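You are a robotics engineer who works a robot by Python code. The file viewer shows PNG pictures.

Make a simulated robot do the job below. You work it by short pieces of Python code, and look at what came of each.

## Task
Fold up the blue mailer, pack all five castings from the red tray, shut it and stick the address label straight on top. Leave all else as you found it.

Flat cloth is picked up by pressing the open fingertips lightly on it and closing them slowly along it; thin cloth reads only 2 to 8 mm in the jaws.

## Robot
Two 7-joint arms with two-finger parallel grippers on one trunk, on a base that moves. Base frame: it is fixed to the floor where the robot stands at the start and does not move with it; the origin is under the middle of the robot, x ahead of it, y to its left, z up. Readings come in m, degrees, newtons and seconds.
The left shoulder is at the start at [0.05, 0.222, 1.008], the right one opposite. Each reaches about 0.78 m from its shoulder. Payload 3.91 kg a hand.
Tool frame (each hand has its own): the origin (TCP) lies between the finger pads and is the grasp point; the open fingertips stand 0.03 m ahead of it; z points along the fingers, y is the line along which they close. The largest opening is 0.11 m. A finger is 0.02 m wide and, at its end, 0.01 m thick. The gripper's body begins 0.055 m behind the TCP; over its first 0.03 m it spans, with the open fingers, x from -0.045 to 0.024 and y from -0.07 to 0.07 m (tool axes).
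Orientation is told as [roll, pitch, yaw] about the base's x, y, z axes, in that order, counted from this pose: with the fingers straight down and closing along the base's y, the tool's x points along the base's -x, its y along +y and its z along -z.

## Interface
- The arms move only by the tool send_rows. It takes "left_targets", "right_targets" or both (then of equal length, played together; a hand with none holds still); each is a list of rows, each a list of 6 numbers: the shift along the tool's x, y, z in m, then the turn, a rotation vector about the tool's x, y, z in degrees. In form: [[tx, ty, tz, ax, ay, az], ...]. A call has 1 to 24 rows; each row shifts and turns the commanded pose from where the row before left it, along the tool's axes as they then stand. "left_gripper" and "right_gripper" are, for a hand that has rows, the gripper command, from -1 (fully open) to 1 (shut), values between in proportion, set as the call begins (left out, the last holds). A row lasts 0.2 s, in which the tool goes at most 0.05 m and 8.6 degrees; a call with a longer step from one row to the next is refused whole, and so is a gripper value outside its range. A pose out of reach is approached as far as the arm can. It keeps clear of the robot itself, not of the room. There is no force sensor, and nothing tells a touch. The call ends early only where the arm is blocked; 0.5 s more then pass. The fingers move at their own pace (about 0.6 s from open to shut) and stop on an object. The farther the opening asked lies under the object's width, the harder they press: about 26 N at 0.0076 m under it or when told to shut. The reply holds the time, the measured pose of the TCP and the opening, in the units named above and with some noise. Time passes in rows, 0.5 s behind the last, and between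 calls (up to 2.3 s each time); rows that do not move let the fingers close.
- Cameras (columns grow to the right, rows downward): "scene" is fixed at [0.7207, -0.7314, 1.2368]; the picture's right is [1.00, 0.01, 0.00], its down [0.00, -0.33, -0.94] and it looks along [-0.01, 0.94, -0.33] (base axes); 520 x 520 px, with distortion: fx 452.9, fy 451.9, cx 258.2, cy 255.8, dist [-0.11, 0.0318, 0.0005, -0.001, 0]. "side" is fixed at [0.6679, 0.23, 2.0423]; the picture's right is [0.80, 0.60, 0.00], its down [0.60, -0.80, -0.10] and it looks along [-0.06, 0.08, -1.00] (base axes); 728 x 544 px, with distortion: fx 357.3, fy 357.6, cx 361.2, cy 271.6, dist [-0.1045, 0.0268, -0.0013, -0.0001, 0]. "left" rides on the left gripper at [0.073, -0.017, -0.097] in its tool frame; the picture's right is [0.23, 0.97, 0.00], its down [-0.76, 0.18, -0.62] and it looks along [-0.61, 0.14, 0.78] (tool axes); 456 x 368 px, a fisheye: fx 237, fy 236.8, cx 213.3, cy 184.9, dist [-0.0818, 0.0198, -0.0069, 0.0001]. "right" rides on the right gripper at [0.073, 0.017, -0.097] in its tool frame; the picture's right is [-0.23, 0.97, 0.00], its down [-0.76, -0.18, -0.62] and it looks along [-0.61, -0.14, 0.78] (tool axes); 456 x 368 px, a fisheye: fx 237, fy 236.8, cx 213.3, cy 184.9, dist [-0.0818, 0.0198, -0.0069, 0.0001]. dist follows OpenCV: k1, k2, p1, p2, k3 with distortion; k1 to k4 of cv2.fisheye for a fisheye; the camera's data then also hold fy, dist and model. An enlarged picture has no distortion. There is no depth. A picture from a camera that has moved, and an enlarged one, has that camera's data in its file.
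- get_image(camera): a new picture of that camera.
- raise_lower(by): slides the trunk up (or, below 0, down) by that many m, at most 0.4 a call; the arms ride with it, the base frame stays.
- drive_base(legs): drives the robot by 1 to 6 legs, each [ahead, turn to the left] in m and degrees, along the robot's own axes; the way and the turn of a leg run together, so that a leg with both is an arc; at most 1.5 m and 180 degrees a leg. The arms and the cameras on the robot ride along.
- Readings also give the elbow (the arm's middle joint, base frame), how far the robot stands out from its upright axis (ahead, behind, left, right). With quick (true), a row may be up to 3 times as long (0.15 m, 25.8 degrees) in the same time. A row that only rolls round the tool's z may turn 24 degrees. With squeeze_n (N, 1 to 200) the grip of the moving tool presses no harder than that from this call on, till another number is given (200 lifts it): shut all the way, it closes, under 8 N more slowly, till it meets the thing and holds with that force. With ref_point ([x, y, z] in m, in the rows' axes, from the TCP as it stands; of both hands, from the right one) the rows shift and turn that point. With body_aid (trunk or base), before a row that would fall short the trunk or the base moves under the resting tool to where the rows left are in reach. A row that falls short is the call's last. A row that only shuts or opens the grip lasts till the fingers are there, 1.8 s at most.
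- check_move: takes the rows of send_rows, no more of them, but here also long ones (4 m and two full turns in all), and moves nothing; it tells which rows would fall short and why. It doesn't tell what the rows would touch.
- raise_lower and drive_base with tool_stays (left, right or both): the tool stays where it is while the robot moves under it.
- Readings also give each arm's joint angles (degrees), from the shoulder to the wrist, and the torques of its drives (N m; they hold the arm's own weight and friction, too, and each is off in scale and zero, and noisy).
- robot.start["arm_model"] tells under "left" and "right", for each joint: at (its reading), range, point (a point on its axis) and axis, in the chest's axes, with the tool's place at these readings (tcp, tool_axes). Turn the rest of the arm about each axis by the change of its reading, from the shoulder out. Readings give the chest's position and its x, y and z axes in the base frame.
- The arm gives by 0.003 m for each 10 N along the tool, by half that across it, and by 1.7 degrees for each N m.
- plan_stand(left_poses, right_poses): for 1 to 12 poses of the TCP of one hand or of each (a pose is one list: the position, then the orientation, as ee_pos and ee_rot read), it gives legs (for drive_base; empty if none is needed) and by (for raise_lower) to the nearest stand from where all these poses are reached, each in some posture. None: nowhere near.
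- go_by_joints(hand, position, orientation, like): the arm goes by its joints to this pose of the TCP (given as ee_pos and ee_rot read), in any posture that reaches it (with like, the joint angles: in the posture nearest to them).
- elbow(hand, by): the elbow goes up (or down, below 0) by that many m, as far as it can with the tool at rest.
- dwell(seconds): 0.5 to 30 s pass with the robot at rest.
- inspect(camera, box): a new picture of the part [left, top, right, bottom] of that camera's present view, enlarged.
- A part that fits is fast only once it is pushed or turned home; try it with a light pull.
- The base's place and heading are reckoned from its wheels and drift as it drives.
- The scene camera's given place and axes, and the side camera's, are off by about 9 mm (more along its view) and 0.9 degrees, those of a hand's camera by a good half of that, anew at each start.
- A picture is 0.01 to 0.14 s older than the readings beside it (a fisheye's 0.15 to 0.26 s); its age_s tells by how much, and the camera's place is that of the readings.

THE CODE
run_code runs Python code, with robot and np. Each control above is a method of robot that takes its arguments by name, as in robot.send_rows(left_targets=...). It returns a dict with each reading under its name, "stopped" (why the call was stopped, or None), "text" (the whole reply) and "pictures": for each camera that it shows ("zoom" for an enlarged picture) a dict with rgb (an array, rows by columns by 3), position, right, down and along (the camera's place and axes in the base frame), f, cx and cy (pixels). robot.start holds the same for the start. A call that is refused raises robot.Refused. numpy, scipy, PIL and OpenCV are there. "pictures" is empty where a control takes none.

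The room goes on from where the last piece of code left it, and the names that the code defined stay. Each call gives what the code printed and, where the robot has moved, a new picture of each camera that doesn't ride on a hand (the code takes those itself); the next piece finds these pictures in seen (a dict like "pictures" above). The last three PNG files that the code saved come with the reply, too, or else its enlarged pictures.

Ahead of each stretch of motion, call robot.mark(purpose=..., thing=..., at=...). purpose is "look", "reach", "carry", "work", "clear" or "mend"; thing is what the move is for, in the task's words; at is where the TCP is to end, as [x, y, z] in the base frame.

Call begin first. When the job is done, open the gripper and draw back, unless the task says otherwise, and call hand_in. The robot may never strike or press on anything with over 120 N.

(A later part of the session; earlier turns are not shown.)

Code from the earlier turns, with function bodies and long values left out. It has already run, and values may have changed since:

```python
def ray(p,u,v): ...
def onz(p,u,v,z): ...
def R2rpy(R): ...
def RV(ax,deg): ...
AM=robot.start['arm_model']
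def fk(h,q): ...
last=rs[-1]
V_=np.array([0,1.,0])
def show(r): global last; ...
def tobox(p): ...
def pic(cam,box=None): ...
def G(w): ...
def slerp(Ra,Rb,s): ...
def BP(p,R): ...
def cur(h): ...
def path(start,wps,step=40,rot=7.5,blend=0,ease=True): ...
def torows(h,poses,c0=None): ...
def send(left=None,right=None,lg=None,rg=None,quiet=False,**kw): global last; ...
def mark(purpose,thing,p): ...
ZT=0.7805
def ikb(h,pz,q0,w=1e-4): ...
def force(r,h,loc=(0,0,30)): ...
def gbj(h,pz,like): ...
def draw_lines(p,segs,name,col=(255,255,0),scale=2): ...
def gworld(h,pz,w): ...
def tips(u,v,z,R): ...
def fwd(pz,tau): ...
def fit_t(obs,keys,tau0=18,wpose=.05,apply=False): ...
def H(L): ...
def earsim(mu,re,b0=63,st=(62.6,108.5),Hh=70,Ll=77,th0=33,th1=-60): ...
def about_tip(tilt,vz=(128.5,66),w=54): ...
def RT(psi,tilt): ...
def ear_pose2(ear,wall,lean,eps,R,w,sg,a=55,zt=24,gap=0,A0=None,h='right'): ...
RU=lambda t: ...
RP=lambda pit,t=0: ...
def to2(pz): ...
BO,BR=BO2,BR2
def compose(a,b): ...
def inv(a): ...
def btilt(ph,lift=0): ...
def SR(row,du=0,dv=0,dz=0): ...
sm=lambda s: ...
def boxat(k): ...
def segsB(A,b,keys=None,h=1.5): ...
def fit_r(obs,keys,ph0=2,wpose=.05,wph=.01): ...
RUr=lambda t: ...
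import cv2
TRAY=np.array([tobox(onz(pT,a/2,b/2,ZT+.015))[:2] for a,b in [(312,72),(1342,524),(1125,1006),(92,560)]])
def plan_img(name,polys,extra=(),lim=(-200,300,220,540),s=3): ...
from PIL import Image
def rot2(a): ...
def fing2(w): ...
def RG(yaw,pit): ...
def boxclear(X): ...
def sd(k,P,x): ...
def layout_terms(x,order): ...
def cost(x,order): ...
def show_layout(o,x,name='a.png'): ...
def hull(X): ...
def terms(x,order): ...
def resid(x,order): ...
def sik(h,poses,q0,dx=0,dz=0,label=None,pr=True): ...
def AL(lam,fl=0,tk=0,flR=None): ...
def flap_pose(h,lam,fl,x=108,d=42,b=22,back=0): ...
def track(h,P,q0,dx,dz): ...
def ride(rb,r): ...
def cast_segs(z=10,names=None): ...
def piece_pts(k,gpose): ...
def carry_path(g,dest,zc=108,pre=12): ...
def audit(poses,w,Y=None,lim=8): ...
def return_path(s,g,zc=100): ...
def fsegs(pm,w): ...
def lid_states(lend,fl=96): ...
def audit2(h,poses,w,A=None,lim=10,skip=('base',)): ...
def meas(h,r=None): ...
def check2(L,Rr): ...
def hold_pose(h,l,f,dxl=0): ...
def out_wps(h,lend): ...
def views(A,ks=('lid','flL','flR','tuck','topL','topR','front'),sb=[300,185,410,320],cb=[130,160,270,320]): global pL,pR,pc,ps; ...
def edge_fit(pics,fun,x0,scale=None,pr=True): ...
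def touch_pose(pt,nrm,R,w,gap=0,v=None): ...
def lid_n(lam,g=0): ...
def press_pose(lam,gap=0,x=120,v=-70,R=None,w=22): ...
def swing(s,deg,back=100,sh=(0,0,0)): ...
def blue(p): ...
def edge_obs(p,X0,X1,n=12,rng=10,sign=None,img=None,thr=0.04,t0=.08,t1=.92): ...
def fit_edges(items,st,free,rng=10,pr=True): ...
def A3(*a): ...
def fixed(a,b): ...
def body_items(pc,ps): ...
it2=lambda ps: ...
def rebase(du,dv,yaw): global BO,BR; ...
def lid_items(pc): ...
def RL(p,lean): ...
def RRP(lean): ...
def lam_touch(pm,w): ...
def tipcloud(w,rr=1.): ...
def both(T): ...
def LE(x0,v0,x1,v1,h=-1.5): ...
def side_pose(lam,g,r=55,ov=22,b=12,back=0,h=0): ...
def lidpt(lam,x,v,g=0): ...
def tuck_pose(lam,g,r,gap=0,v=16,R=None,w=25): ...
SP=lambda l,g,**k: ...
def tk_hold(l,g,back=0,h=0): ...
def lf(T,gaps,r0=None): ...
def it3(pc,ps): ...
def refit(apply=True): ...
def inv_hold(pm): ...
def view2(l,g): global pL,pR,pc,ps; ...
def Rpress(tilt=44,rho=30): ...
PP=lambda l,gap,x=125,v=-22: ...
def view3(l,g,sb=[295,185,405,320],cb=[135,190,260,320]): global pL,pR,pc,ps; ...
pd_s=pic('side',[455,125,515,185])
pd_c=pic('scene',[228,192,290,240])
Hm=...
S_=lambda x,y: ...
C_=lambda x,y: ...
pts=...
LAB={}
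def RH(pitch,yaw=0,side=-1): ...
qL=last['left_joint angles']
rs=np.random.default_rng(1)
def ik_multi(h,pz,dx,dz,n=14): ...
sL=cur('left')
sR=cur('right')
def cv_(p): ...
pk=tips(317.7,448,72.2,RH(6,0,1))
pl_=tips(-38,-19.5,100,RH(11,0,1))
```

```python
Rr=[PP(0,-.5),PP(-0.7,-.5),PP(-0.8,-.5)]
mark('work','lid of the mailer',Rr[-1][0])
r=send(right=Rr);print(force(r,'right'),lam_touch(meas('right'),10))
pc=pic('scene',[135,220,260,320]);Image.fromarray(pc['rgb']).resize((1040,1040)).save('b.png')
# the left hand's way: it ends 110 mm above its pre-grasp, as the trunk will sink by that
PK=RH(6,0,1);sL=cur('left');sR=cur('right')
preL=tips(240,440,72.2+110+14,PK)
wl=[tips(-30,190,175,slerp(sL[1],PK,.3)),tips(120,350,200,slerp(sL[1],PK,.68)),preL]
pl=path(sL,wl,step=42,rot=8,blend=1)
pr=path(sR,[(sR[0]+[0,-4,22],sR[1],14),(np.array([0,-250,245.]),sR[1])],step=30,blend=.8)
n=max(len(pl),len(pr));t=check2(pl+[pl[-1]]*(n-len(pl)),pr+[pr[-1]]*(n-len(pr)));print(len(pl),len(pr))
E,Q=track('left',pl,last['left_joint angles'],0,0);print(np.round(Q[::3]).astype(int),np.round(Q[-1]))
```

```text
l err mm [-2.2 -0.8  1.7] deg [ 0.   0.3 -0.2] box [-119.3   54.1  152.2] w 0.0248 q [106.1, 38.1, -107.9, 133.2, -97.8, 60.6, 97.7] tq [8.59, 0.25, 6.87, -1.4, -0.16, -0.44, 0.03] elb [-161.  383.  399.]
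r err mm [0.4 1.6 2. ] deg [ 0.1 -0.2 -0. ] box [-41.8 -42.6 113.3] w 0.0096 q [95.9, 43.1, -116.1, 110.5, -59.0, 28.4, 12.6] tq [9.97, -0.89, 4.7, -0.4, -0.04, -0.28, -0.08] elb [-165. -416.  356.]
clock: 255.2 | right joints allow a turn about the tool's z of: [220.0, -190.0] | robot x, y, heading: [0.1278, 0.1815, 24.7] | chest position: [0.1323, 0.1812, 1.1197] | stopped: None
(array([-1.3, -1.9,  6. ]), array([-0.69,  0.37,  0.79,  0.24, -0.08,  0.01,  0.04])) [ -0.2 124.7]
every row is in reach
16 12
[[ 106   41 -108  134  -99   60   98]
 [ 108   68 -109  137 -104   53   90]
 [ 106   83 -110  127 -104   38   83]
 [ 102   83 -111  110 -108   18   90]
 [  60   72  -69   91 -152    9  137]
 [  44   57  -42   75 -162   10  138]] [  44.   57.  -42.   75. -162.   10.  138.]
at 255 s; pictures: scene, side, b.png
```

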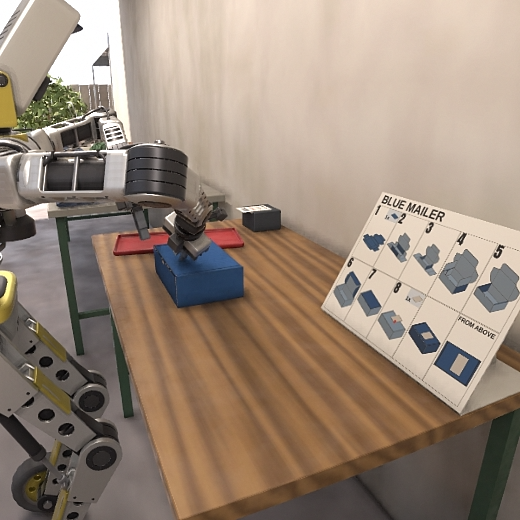

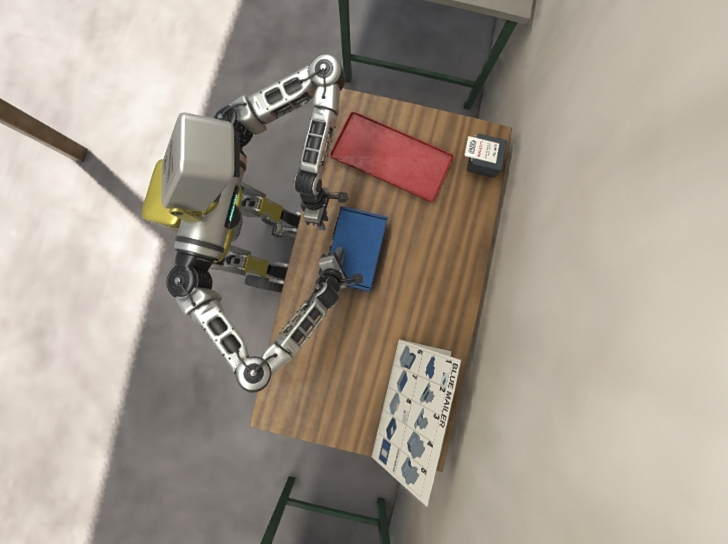

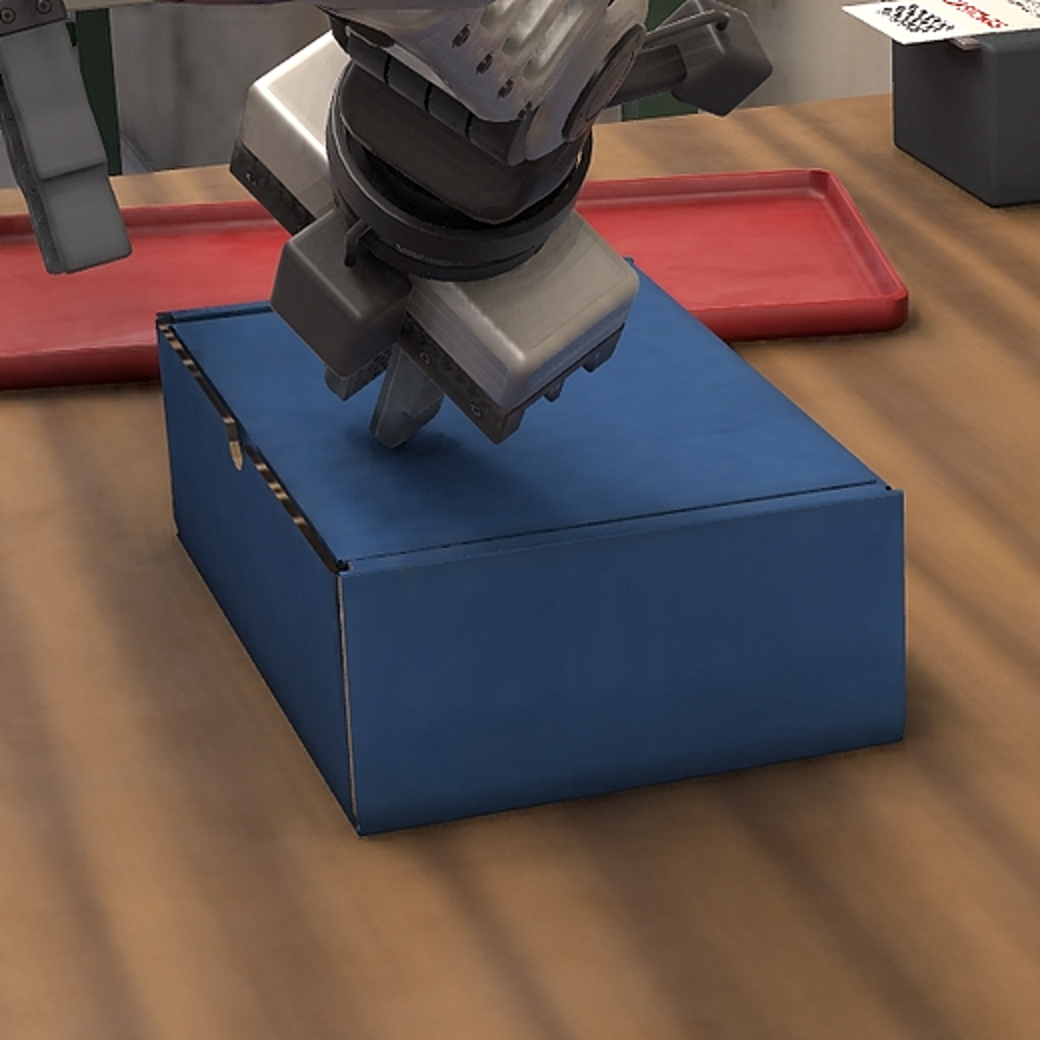

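```python
def fkb(h,q,dz=0):
    p,R,_=fk(h,q);ch=np.array(last['chest position']);CA=np.array(last['chest axes']).T
    return tobox(CA@p+ch)+[0,0,dz],BR.T@CA@R
pk=tips(317.7,448,72.2,PK)
for q0 in([75,55,-70,70,-10,-15,0],[90,60,-90,70,-20,-15,30],[60,50,-50,70,-20,-10,-10]):
    qT,e,el=ikb('left',preL,q0,.02);print(np.round(qT),round(e,1),np.round(el))
    qp=sik('left',[pk],qT,0,-110,label=['pick'])[0]
    pl_=tips(-38,-19.5,100,RH(11,0,1));DXB=-130
    P_=[(pk[0]*(1-a)+(pl_[0]-[DXB,0,0]+[0,0,30*4*a*(1-a)])*a,slerp(pk[1],pl_[1],a)) for a in np.linspace(.1,1,10)]
    E,Q=track('left',P_,qp,0,-110);print('   carry',np.round(Q[[2,5,9]]).astype(int).tolist(),E.max().round(1))
mid=tips(20,270,200,slerp(sL[1],PK,.42))
plm=path(sL,[tips(-60,150,165,slerp(sL[1],PK,.18)),mid],step=40,rot=8,blend=1);E,Q=track('left',plm,last['left_joint angles'],0,0);qm=Q[-1];print('mid',np.round(qm),len(plm))
qT,_,_=ikb('left',preL,[85,58,-85,70,-20,-15,20],.02);print(np.round(qT))
for a in np.linspace(0,1,7):
    p,R=fkb('left',qm*(1-a)+qT*a);G_=np.concatenate(list(gworld('left',(p,R),24).values()));print(np.round(p),np.round(R[:,2],2),'lowest',round(G_[:,2].min()))
```

```text
[ 56.  61. -62.  75. -18. -10.   4.] 0.0 [-263.  469.  257.]
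  pick [ 64.  41. -58.  40. -21.   6.  -3.] 0.0 [-183.  400.  134.]
   carry [[61, 52, -70, 87, -9, -31, -5], [62, 43, -72, 108, -7, -61, -10], [61, 13, -80, 109, -15, -93, -12]] 0.0
[ 70.  63. -84.  75. -40. -13.  37.] 0.0 [-257.  474.  290.]
  pick [  84.   42. -114.   40.  -90.  -17.  108.] 0.1 [-168.  403.  195.]
   carry [[107, 44, -140, 87, -20, -40, 50], [113, 32, -138, 108, 1, -64, 38], [107, 3, -123, 109, 21, -90, 36]] 0.0
[ 53.  60. -57.  75. -11.  -9.  -5.] 0.0 [-265.  467.  250.]
  pick [ 64.  41. -60.  40. -14.   6.  -8.] 0.0 [-183.  401.  137.]
   carry [[59, 51, -65, 87, -7, -31, -9], [59, 43, -68, 108, -8, -61, -13], [58, 12, -77, 109, -17, -92, -14]] 0.0
mid [ 109.   87. -108.  124.  -94.   41.   71.] 9
[ 65.  63. -76.  75. -35. -12.  28.]
[  1. 282. 220.] [ 0.64 -0.4  -0.65] lowest 184
[ 38. 282. 230.] [ 0.68 -0.48 -0.56] lowest 195
[ 80. 290. 241.] [ 0.74 -0.52 -0.44] lowest 208
[122. 308. 248.] [ 0.82 -0.49 -0.31] lowest 212
[161. 340. 247.] [ 0.9  -0.39 -0.19] lowest 204
[193. 385. 232.] [ 0.97 -0.22 -0.12] lowest 186
[210. 440. 199.] [ 0.99  0.   -0.1 ] lowest 153
at 255 s; pictures: none, as the robot has not moved
```

```python
pr=path(sR,[(sR[0]+[0,-4,22],sR[1],14),(np.array([0,-235,240.]),sR[1])],step=36,blend=.8)
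mark('reach','address label',preL[0]-[0,0,110])
r=send(left=plm,right=pr,lg=G(26),quiet=True)
pcl=pic('scene',[135,220,260,320])
r=gbj('left',preL,[58,61,-64,75,-18,-10,4]);rb=r
r=robot.raise_lower(by=-0.11);ride(rb,r);show(r)
lab=[LAB[k] for k in('nearL','nearR','farR','farL')];LS=list(zip(lab,lab[1:]+lab[:1]))+[(LAB['barR front'],LAB['barL front'])]
draw_lines(pic('left'),LS,'a.png',col=(0,255,255));Image.fromarray(pcl['rgb']).resize((1040,1040)).save('b.png')
Image.fromarray(pic('scene',[150,150,310,310])['rgb']).resize((1040,1040)).save('c.png')
```

```text
l err mm [-0.1  0.9 -0.3] deg [0.1 0.1 0. ] box [210.1 440.9 199. ] w 0.0258 q [56.6, 61.4, -63.2, 74.4, -19.4, -9.8, 6.6] tq [10.81, 7.35, 8.31, 1.73, -0.06, -0.39, 0.02] elb [-265.  471.  260.]
r err mm [-1.3  1.4 -0.7] deg [-0.  -0.1  0. ] box [  -1.3 -233.6  239.3] w 0.0102 q [107.5, 67.1, -106.3, 97.3, -41.2, 68.2, -9.1] tq [9.87, -2.52, 6.26, -0.74, 0.65, -0.31, -0.03] elb [-261. -497.  376.]
clock: 260.1 | robot x, y, heading: [0.1278, 0.1815, 24.7] | chest position: [0.1329, 0.1803, 1.1201] | stopped: None
l err mm [ 0.6 -0.4  0.7] deg [0.1 0.1 0. ] box [210.9 440.4  89.6] w 0.0258 q [55.8, 61.3, -61.6, 74.7, -15.4, -9.7, 1.9] tq [9.98, 6.47, 9.02, 1.14, -0.23, -0.09, 0.06] elb [-264.  469.  145.]
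r err mm [-0.2  1.2  2.4] deg [-0.1 -0.3 -0.1] box [  -0. -233.  132.] w 0.0102 q [108.3, 67.1, -106.9, 97.3, -40.9, 68.3, -9.1] tq [9.38, -2.92, 6.07, -0.71, 0.55, -0.41, -0.1] elb [-264. -494.  266.]
clock: 262.0 | robot x, y, heading: [0.1278, 0.1815, 24.7] | chest position: [0.1327, 0.1811, 1.0097] | stopped: None
at 262 s; pictures: scene, side, a.png, b.png, c.png
```

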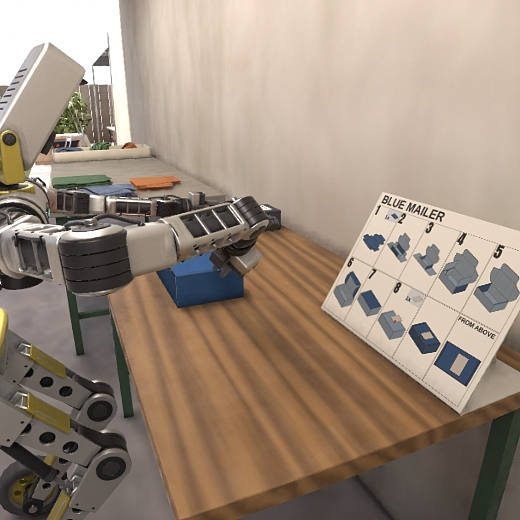

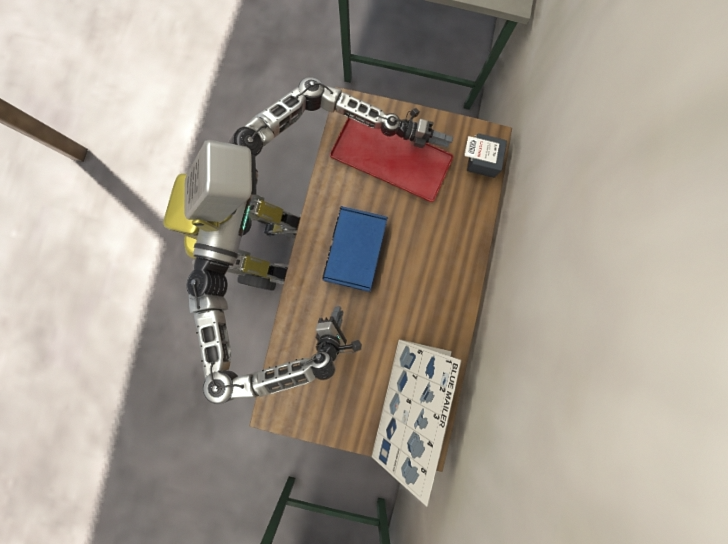

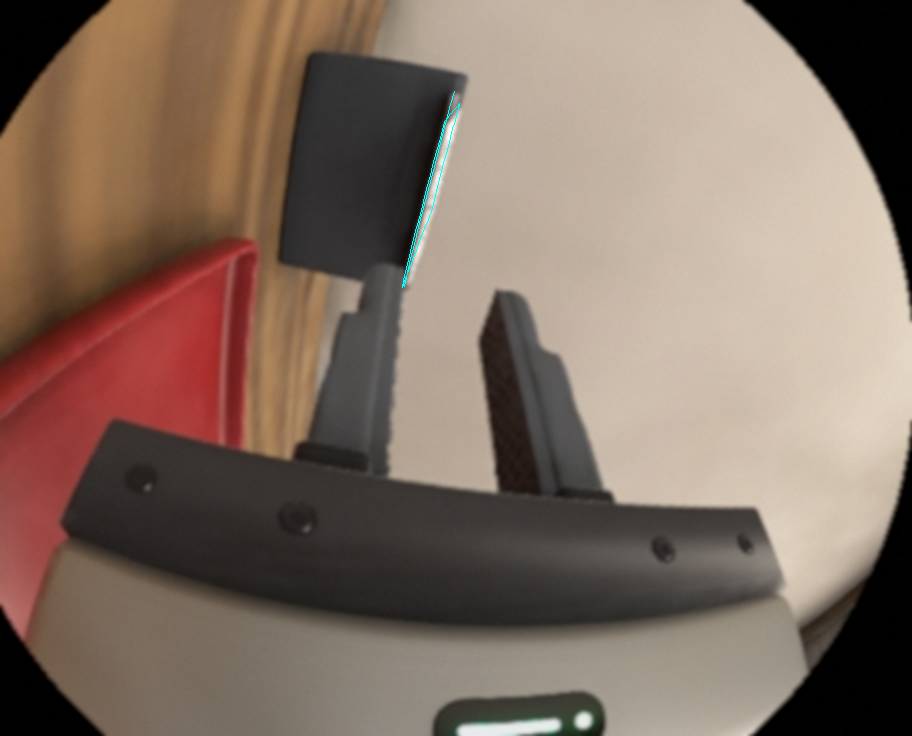

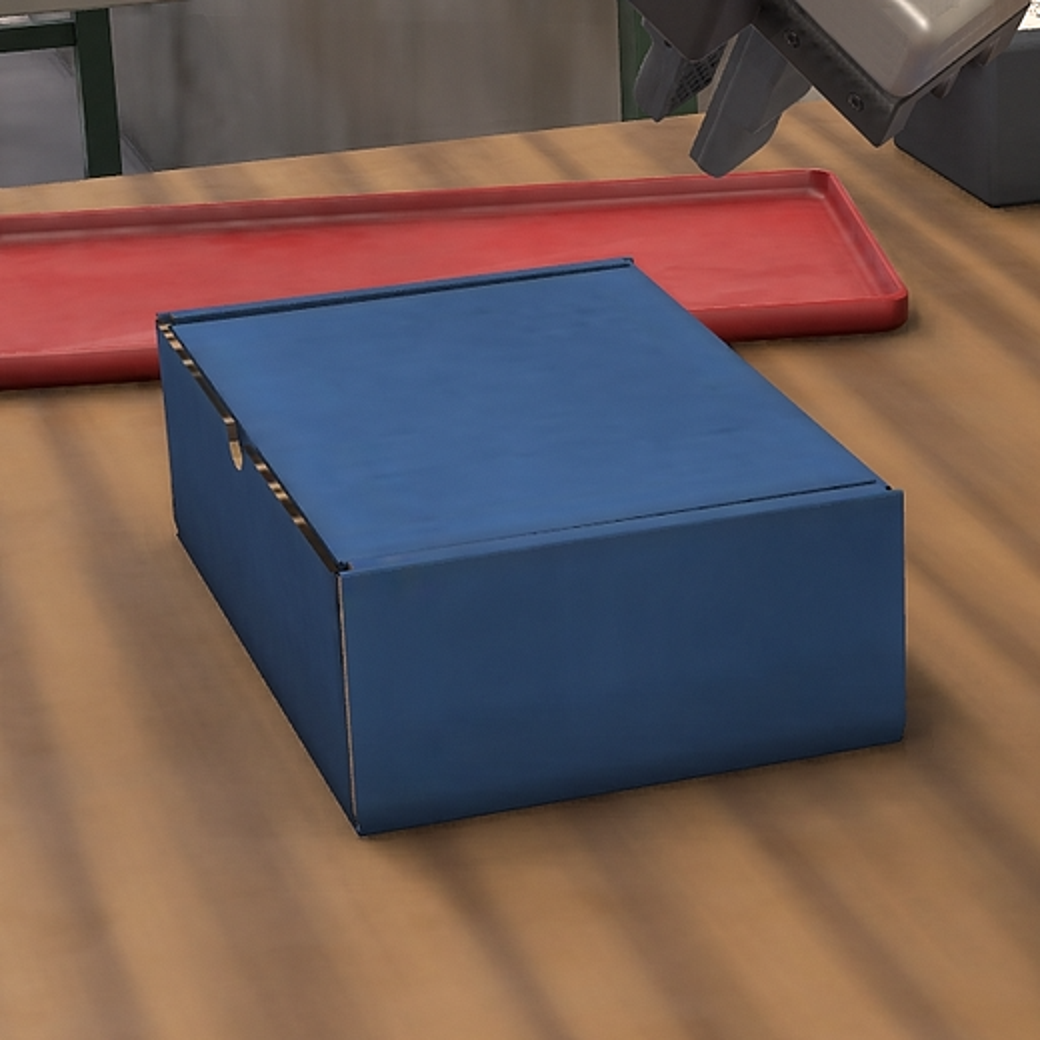

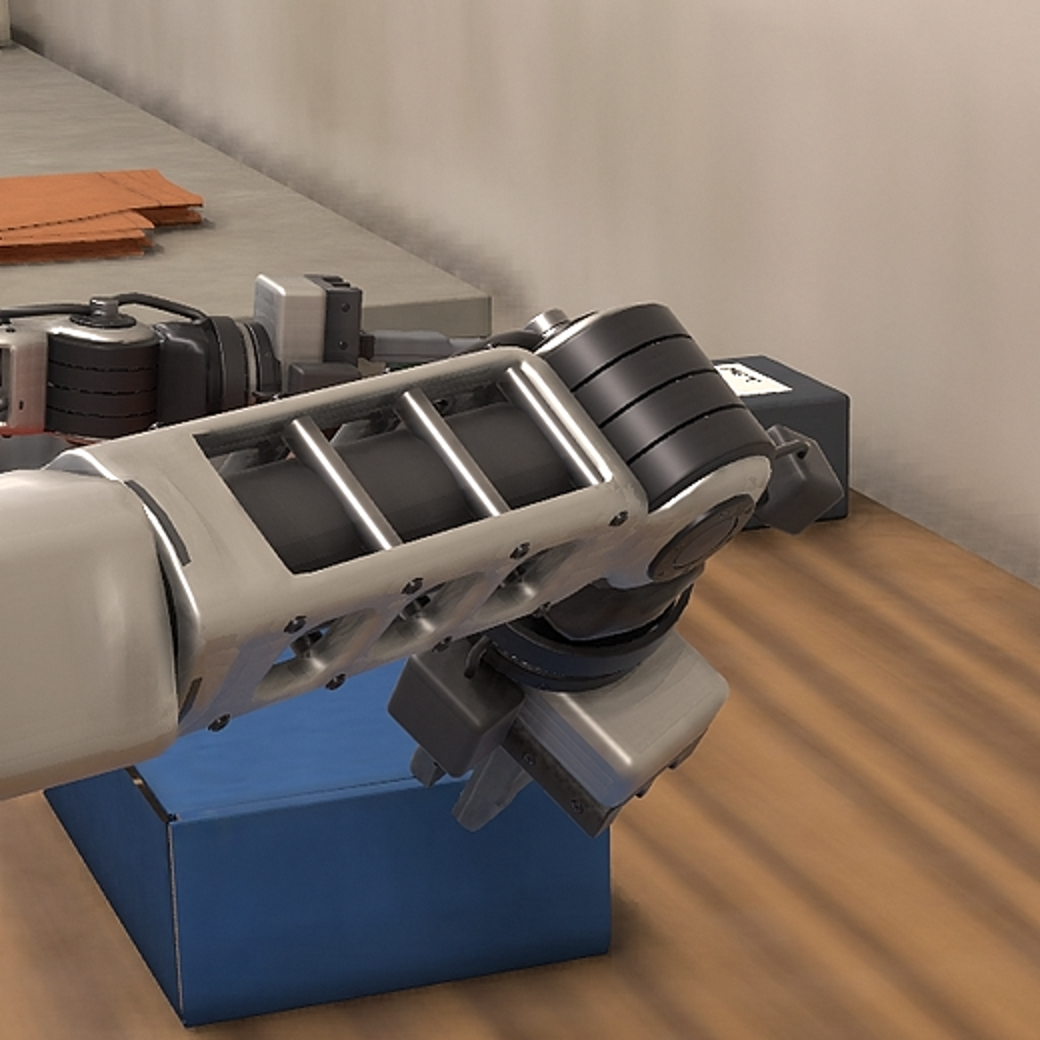

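```python
PK=RH(3.5,0,1);pk=tips(317.5,448,73.0,PK);sL=cur('left')
pl=path(sL,[(pk[0]+[-26,0,1],PK,26),(pk[0],PK,13)],blend=.5)
t=robot.check_move(left_targets=torows('left',pl))['text'];print(t[:300],len(pl))
if 'every row' in t:
    mark('reach','address label',pk[0])
    r=send(left=pl);print(force(r,'left'))
    pz=pic('left',[165,60,275,190]);draw_lines(pz,LS+fsegs(meas('left'),25.8),'a.png',col=(0,255,255))
    Image.fromarray(pic('side',[420,115,520,190])['rgb']).resize((1456,1086)).save('b.png')
```

```text
every row is in reach 6
l err mm [-0.2 -1.8  0.4] deg [ 0.1 -0.  -0.1] box [287.4 446.2  75.2] w 0.0258 q [59.8, 38.8, -47.1, 39.4, -26.7, 7.6, -5.7] tq [13.1, 5.8, 4.81, 4.61, 0.14, -0.11, 0.05] elb [-184.  393.  119.]
r err mm [-2.1  1.6  1.1] deg [-0.  -0.1 -0.1] box [  -1.9 -232.6  130.7] w 0.0102 q [108.2, 67.1, -107.0, 97.3, -40.9, 68.3, -9.2] tq [9.48, -2.85, 6.09, -0.89, 0.64, -0.32, -0.08] elb [-264. -494.  266.]
clock: 263.5 | left joints allow a turn about the tool's z of: [190.0, -240.0] | robot x, y, heading: [0.1278, 0.1815, 24.7] | chest position: [0.1327, 0.1811, 1.0096] | stopped: None
(array([ 9.5, -0.2,  0.1]), array([ 0.64,  0.01, -0.36, -1.34, -0.1 ,  0.15, -0.12]))
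[[318.1, 436.2, 86.2], [318.1, 456.2, 86.3], [318.7, 456.2, 96.2], [318.7, 436.2, 96.2]]
[[316.5, 436.2, 60.5], [316.5, 456.2, 60.5], [315.9, 456.3, 50.5], [315.9, 436.3, 50.5]]
at 264 s; pictures: scene, side, a.png, b.png
```

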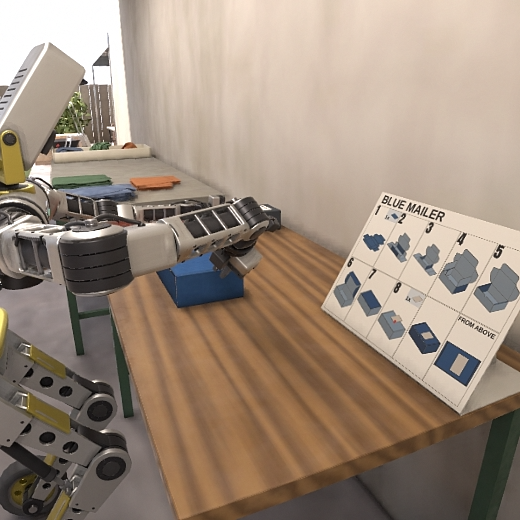

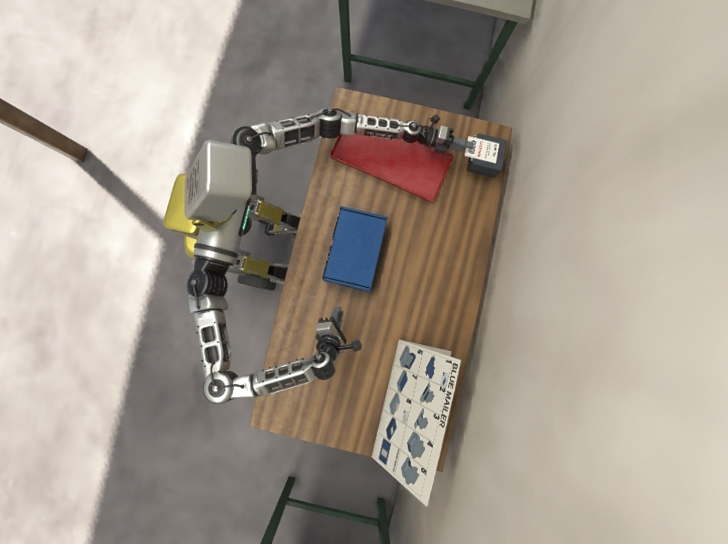

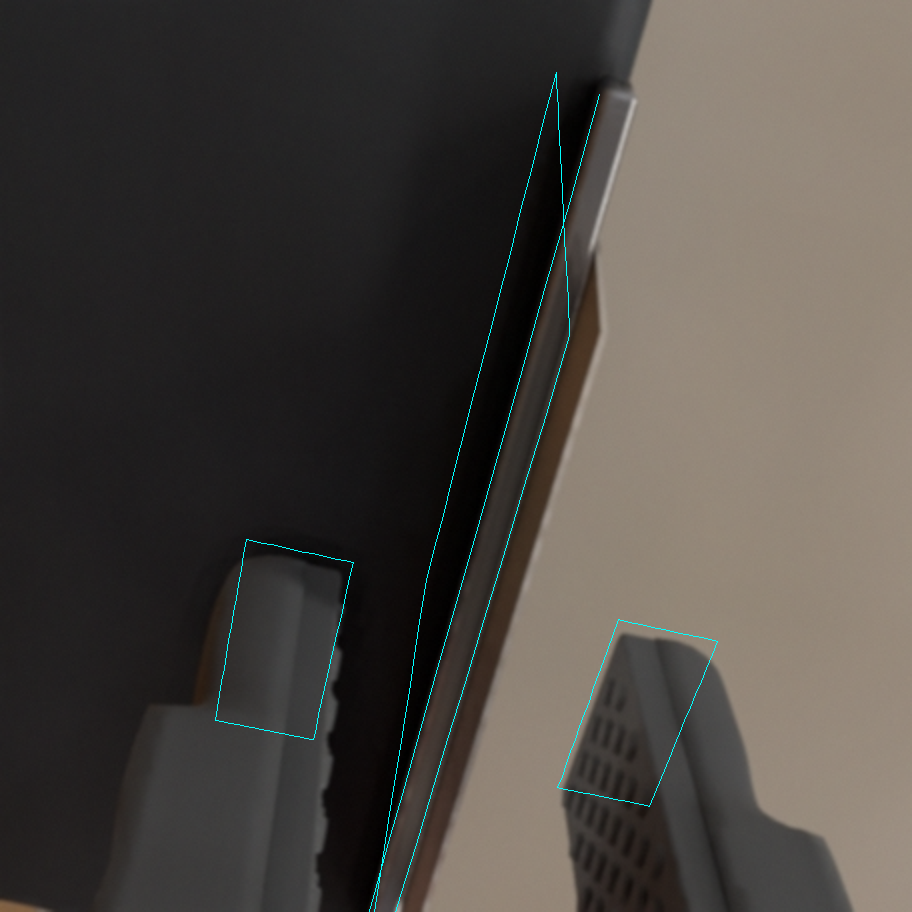

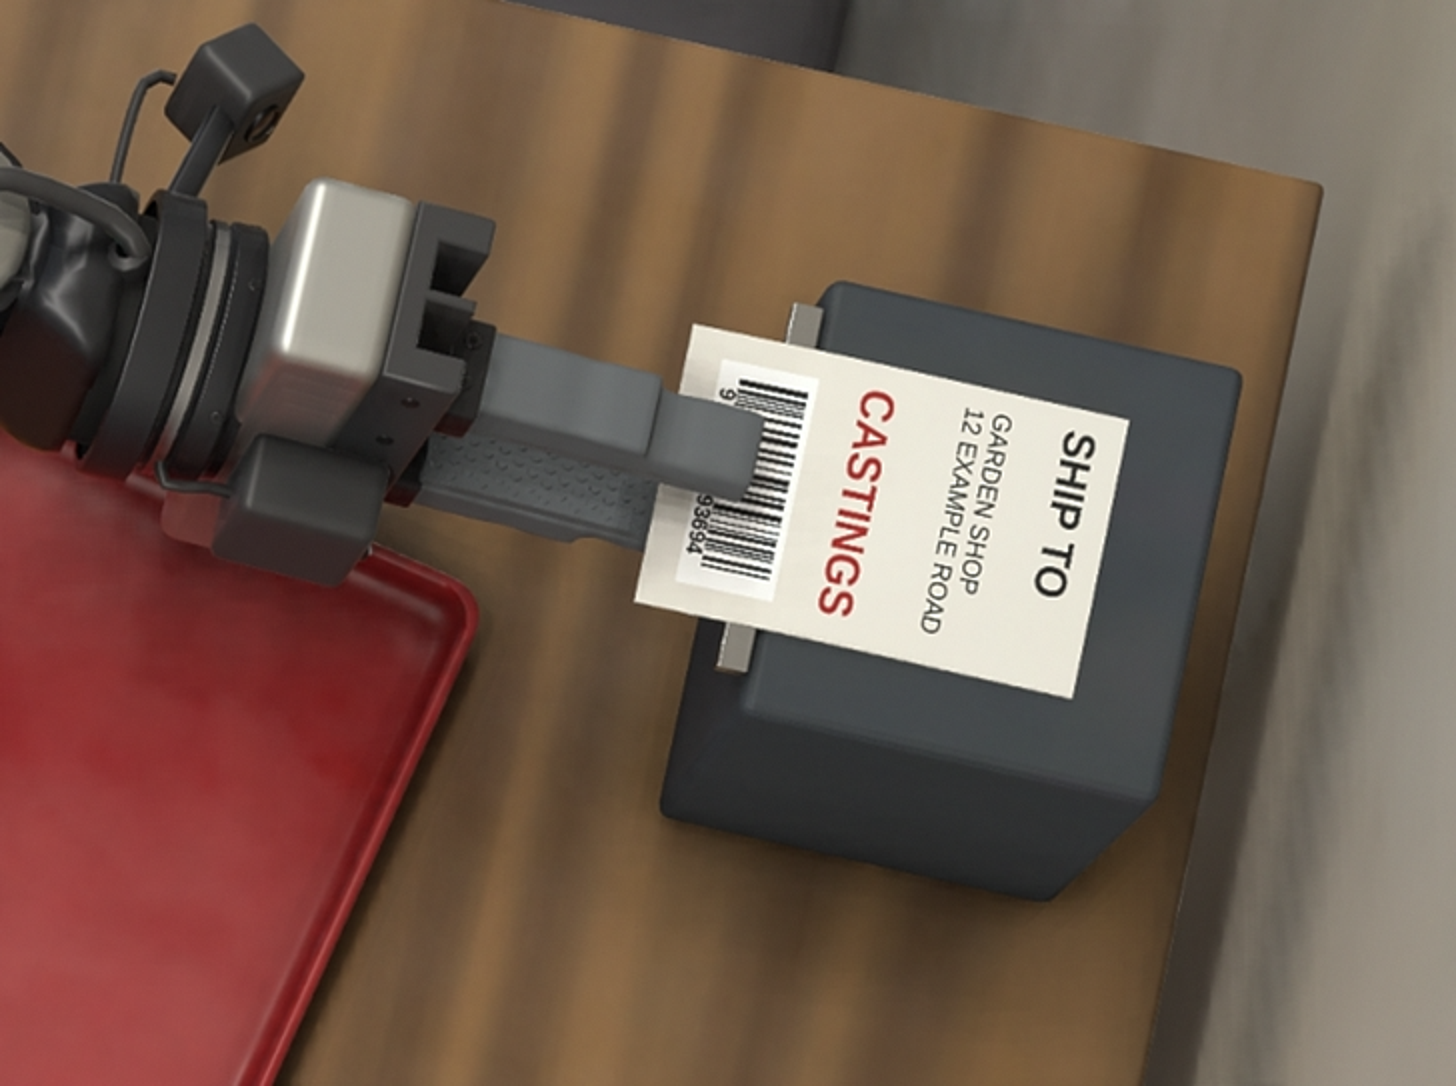

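```python
r=send(left=[pk],lg=1);print(force(r,'left'))
pg=meas('left')
e1=(pk[0]+[-10,0,12],PK)
mark('carry','address label',e1[0])
r=send(left=[(pk[0]+[-1,0,2],PK),(pk[0]+[-4,0,6],PK),(pk[0]+[-8,0,10],PK),e1]);print(force(r,'left'))
pz=pic('left',[140,40,300,210]);Image.fromarray(pz['rgb']).resize((912,912)).save('a.png')
Image.fromarray(pic('side',[420,115,520,190])['rgb']).resize((1456,1086)).save('b.png')
Image.fromarray(pic('scene',[228,180,300,240])['rgb']).resize((1040,1040)).save('c.png')
```

```text
l err mm [ 0.  -2.3  2.6] deg [-0.  -0.1 -0.1] box [287.6 445.7  77.4] w 0.0001 q [59.7, 38.8, -46.7, 39.6, -26.7, 7.6, -5.9] tq [10.96, 4.58, 4.29, 2.84, -0.04, 0.11, -0.03] elb [-184.  393.  119.]
r err mm [-2.2  1.5  1.1] deg [-0.  -0.1 -0.1] box [  -2.1 -232.6  130.7] w 0.0102 q [108.2, 67.1, -107.0, 97.3, -40.9, 68.3, -9.2] tq [9.45, -2.85, 6.09, -0.71, 0.61, -0.34, -0.04] elb [-264. -494.  266.]
clock: 264.1 | left joints allow a turn about the tool's z of: [190.0, -240.0] | robot x, y, heading: [0.1278, 0.1815, 24.7] | chest position: [0.1325, 0.1809, 1.0097] | stopped: None
(array([9. , 0.5, 3.5]), array([ 0.41,  0.25, -0.97, -0.1 , -0.02,  0.01, -0.04]))
l err mm [-0.1 -1.5 -1.4] deg [ 0.1  0.2 -0.1] box [277.5 446.5  85.4] w 0.0 q [59.9, 43.6, -52.4, 46.8, -25.2, 3.7, -1.2] tq [12.34, 6.11, 5.85, 3.56, 0.13, -0.22, 0.06] elb [-200.  411.  126.]
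r err mm [-2.   1.7  1. ] deg [-0.  -0.1 -0.1] box [  -1.9 -232.5  130.6] w 0.0102 q [108.2, 67.1, -107.0, 97.3, -40.9, 68.3, -9.2] tq [9.73, -2.72, 6.23, -0.71, 0.61, -0.31, -0.05] elb [-264. -494.  266.]
clock: 265.4 | left joints allow a turn about the tool's z of: [210.0, -260.0] | robot x, y, heading: [0.1278, 0.1815, 24.7] | chest position: [0.1327, 0.1811, 1.0096] | stopped: None
(array([10.6, -0.5,  0.5]), array([ 0.68,  0.16, -0.69, -1.03, -0.15,  0.13, -0.13]))
at 265 s; pictures: scene, side, a.png, b.png, c.png
```

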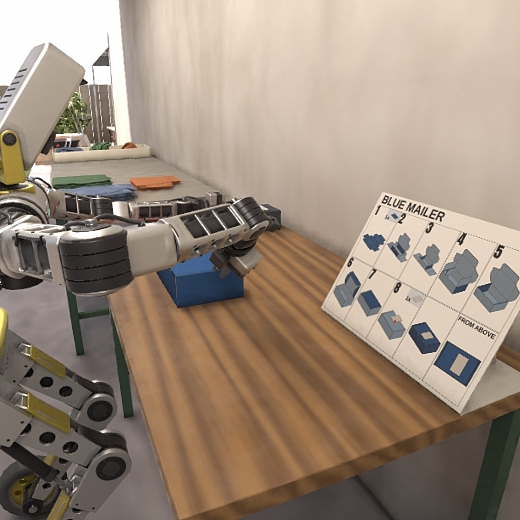

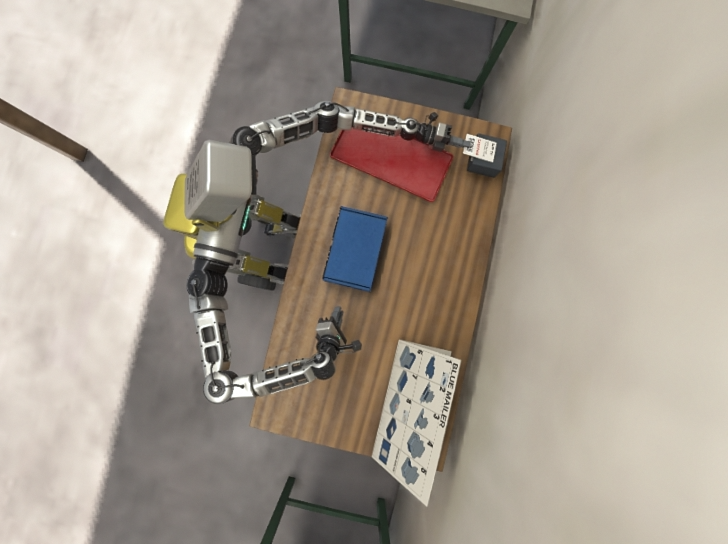

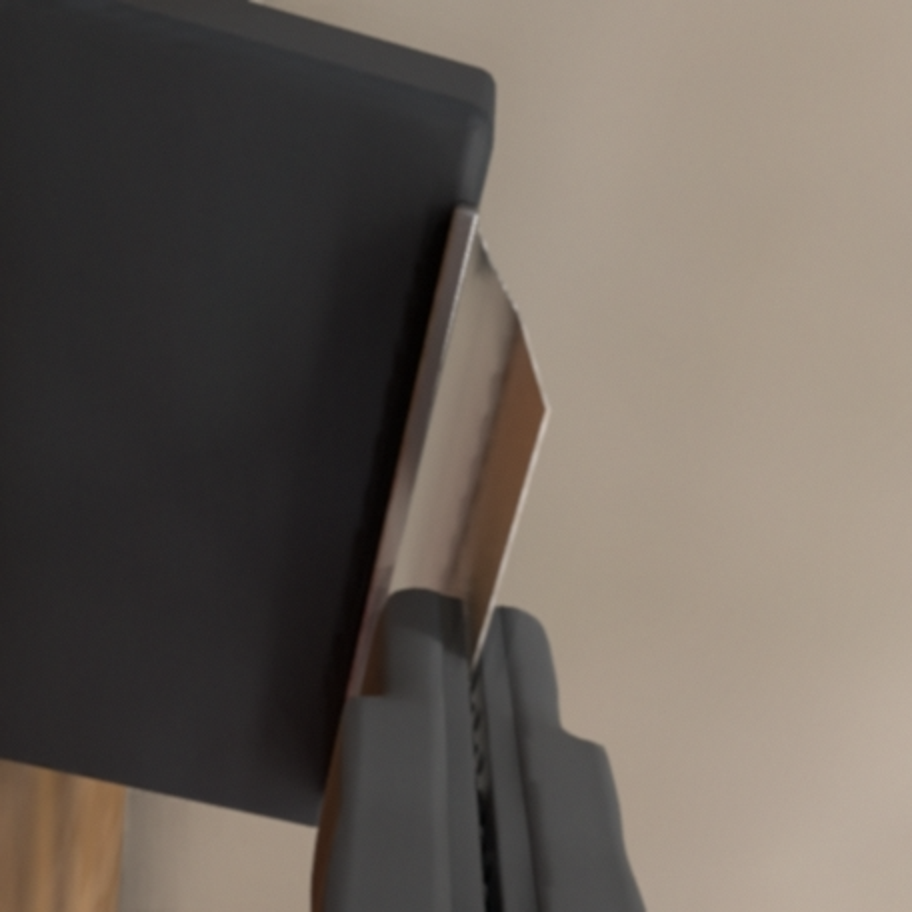

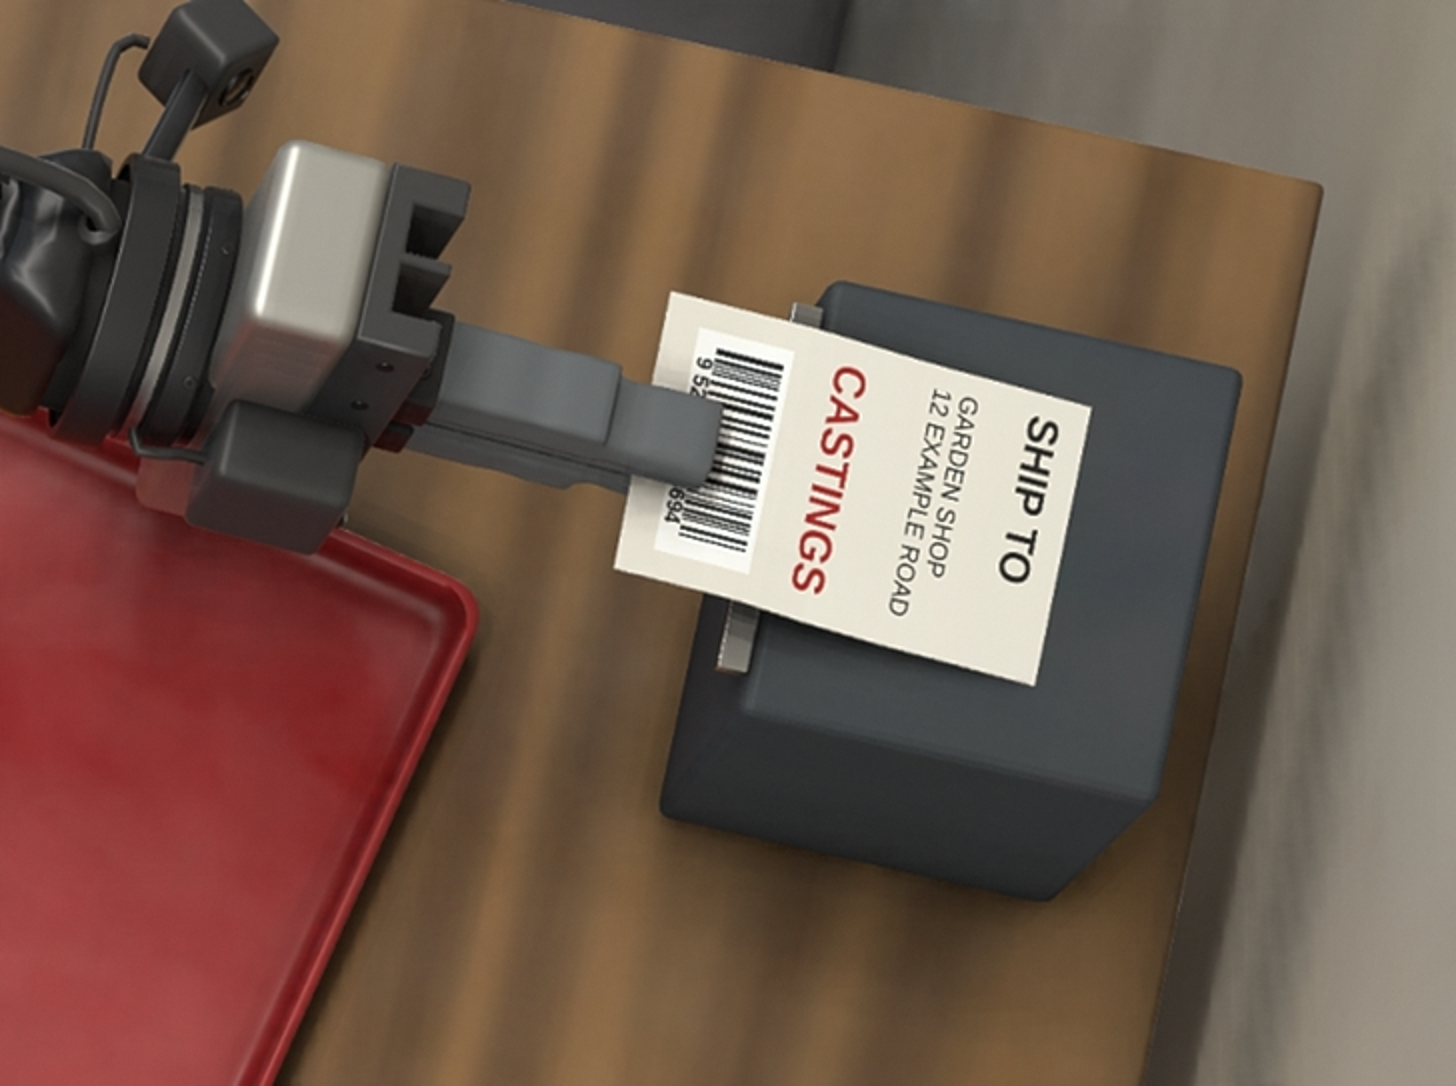

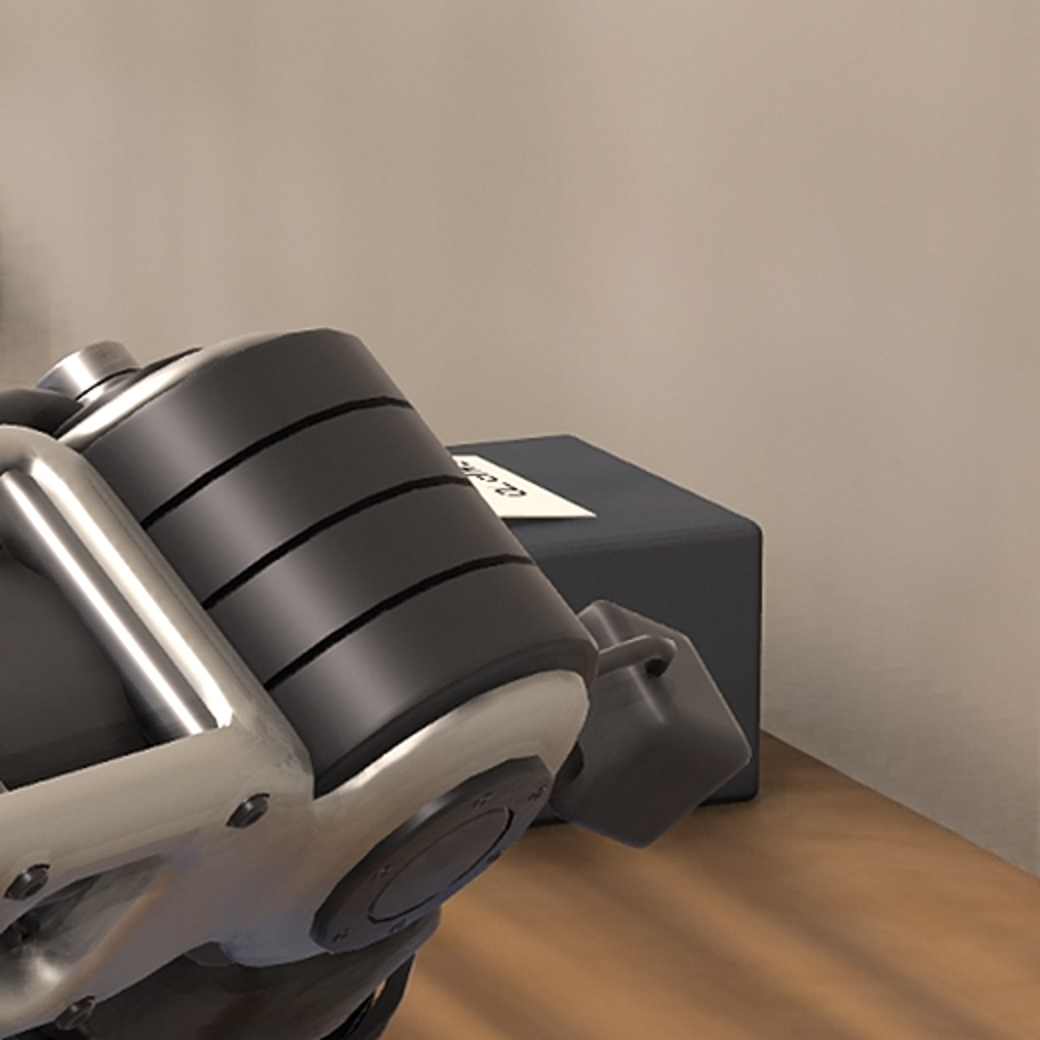

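```python
sL=cur('left');sR=cur('right')
def lab_pose(th,zfar,du=0,dv=0,yaw=0,Lf=95.2):
    R=RH(th,yaw,1);far=np.array([57.5+du,-19.5+dv,zfar]);return far-R[:,2]*(Lf+30),R
for back in(0,40,70,100,130):
    hv=lab_pose(11,105,du=back);en=lab_pose(11,81,du=back);ex=(en[0]-[45,0,-5],en[1])
    pl=path(sL,[(sL[0]+[-35,-8,38],sL[1],24),hv],step=44,blend=1)
    rows=pl[1::2]+[hv,en,ex]
    t=robot.check_move(left_targets=torows('left',rows))['text'];print(back,len(rows),t[:260])
    E,Q=track('left',rows,last['left_joint angles'],0,0);print('   ',np.round(Q[-2]),np.round(Q[-1]),E.max().round(1))
```

```text
0 11 every row is in reach
    [  44.    7.  -81.  129.  -36. -110.  -26.] [  34.    2.  -82.  133.  -48. -113.  -35.] 0.0
40 11 every row is in reach
    [  59.   11.  -86.  124.  -20. -110.  -12.] [  46.    6.  -82.  130.  -35. -113.  -25.] 0.0
70 11 every row is in reach
    [  61.   12.  -84.  119.  -18. -104.  -11.] [  59.   10.  -86.  126.  -21. -113.  -13.] 0.0
100 11 every row is in reach
    [ 62.  13. -83. 114. -15. -99. -10.] [  61.   11.  -85.  122.  -18. -108.  -11.] 0.0
130 11 every row is in reach
    [ 64.  13. -82. 109. -13. -93.  -9.] [  62.   12.  -84.  117.  -15. -102.  -10.] 0.0
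at 265 s; pictures: scene, side
```

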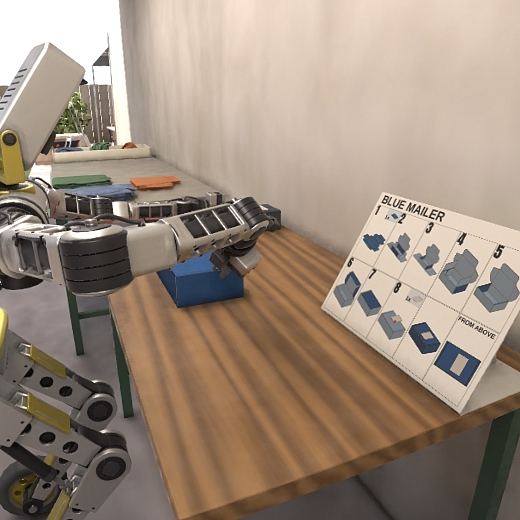

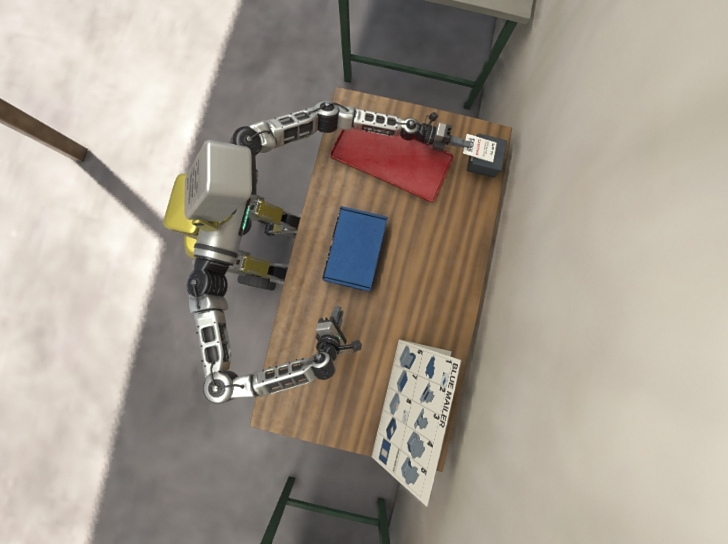

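```python
BK=120
hv=lab_pose(11,108);en=lab_pose(11,81);ex=(en[0]-[45,0,-5],en[1])
m1=(np.array([215,340,150.]),RH(7,0,1))
pl1=path(sL,[(sL[0]+[-25,-4,30],sL[1],22),m1],step=38,blend=.8)
E,Q=track('left',pl1,last['left_joint angles'],0,0);q1=Q[-1];print('after lift',np.round(q1),np.round(ikb('left',m1,q1,.02)[2]))
for q0 in([100,11,-106,110,17,-92,18],[88,12,-97,110,5,-92,8],[110,8,-116,110,25,-92,28]):
    qs=sik('left',[hv,en,ex],q0,-BK,0,label=['hover','down','out'])
    qT=qs[0];o=[]
    for a in np.linspace(0,1,8):
        p,R=fkb('left',q1*(1-a)+qT*a);p=p-[BK,0,0];far=p+R[:,2]*125;o.append((np.round(p).astype(int).tolist(),int(far[2])))
    print(o)
print('by rows');m1b=(m1[0]-[BK,0,0],m1[1]);pl2=path(m1b,[hv],step=44,blend=1);sik('left',pl2[1::2]+[hv,en,ex],q1,-BK,0);
```

```text
after lift [ 76.  59. -80.  89.   2. -29.  -7.] [-235.  462.  190.]
  hover [  98.   10. -109.  112.   14.  -96.   21.] 0.0 [-223.  252.  262.]
  down [  95.    9. -112.  111.   11.  -96.   23.] 0.0 [-221.  248.  246.]
  out [  95.    8. -111.  119.   12. -105.   24.] 0.0 [-220.  240.  246.]
[([95, 340, 150], 134), ([97, 268, 145], 124), ([88, 200, 141], 116), ([69, 137, 138], 110), ([42, 83, 136], 105), ([9, 38, 134], 103), ([-27, 4, 132], 103), ([-65, -19, 132], 108)]
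  hover [ 86.  13. -98. 112.   5. -98.   9.] 0.0 [-224.  265.  206.]
  down [  84.   12. -101.  111.    2.  -97.   11.] 0.0 [-225.  263.  192.]
  out [  83.   11. -102.  119.    2. -107.   12.] 0.0 [-224.  256.  190.]
[([95, 340, 150], 134), ([96, 274, 142], 122), ([88, 211, 136], 113), ([70, 151, 132], 106), ([45, 98, 130], 103), ([13, 51, 129], 102), ([-25, 11, 130], 103), ([-65, -19, 132], 108)]
  hover [ 107.    6. -118.  112.   22.  -93.   31.] 0.0 [-230.  232.  308.]
  down [ 104.    5. -120.  111.   19.  -93.   33.] 0.0 [-226.  225.  292.]
  out [ 104.    3. -119.  119.   21. -102.   35.] 0.0 [-226.  218.  294.]
[([95, 340, 150], 134), ([98, 260, 147], 127), ([88, 184, 146], 120), ([67, 117, 144], 114), ([38, 62, 141], 107), ([4, 21, 137], 103), ([-32, -6, 133], 102), ([-65, -19, 132], 108)]
by rows
  0 [ 75.  58. -80.  97.   1. -38.  -6.] 0.0 [-351.  460.  187.]
  1 [ 74.  53. -81. 108.  -1. -55.  -5.] 0.0 [-331.  442.  178.]
  2 [ 73.  43. -82. 115.  -2. -71.  -5.] 0.0 [-296.  405.  165.]
  3 [ 73.  29. -84. 116.  -4. -86.  -5.] 0.0 [-260.  345.  152.]
  4 [ 72.  16. -85. 113.  -5. -96.  -5.] 0.0 [-239.  279.  142.]
  5 [ 72.  13. -86. 112.  -6. -98.  -5.] 0.0 [-237.  267.  141.]
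  6 [ 70.  14. -88. 111.  -9. -96.  -3.] 0.0 [-242.  269.  128.]
  7 [  69.   13.  -90.  119.  -10. -105.   -3.] 0.0 [-242.  263.  123.]
at 265 s; pictures: none, as the robot has not moved
```

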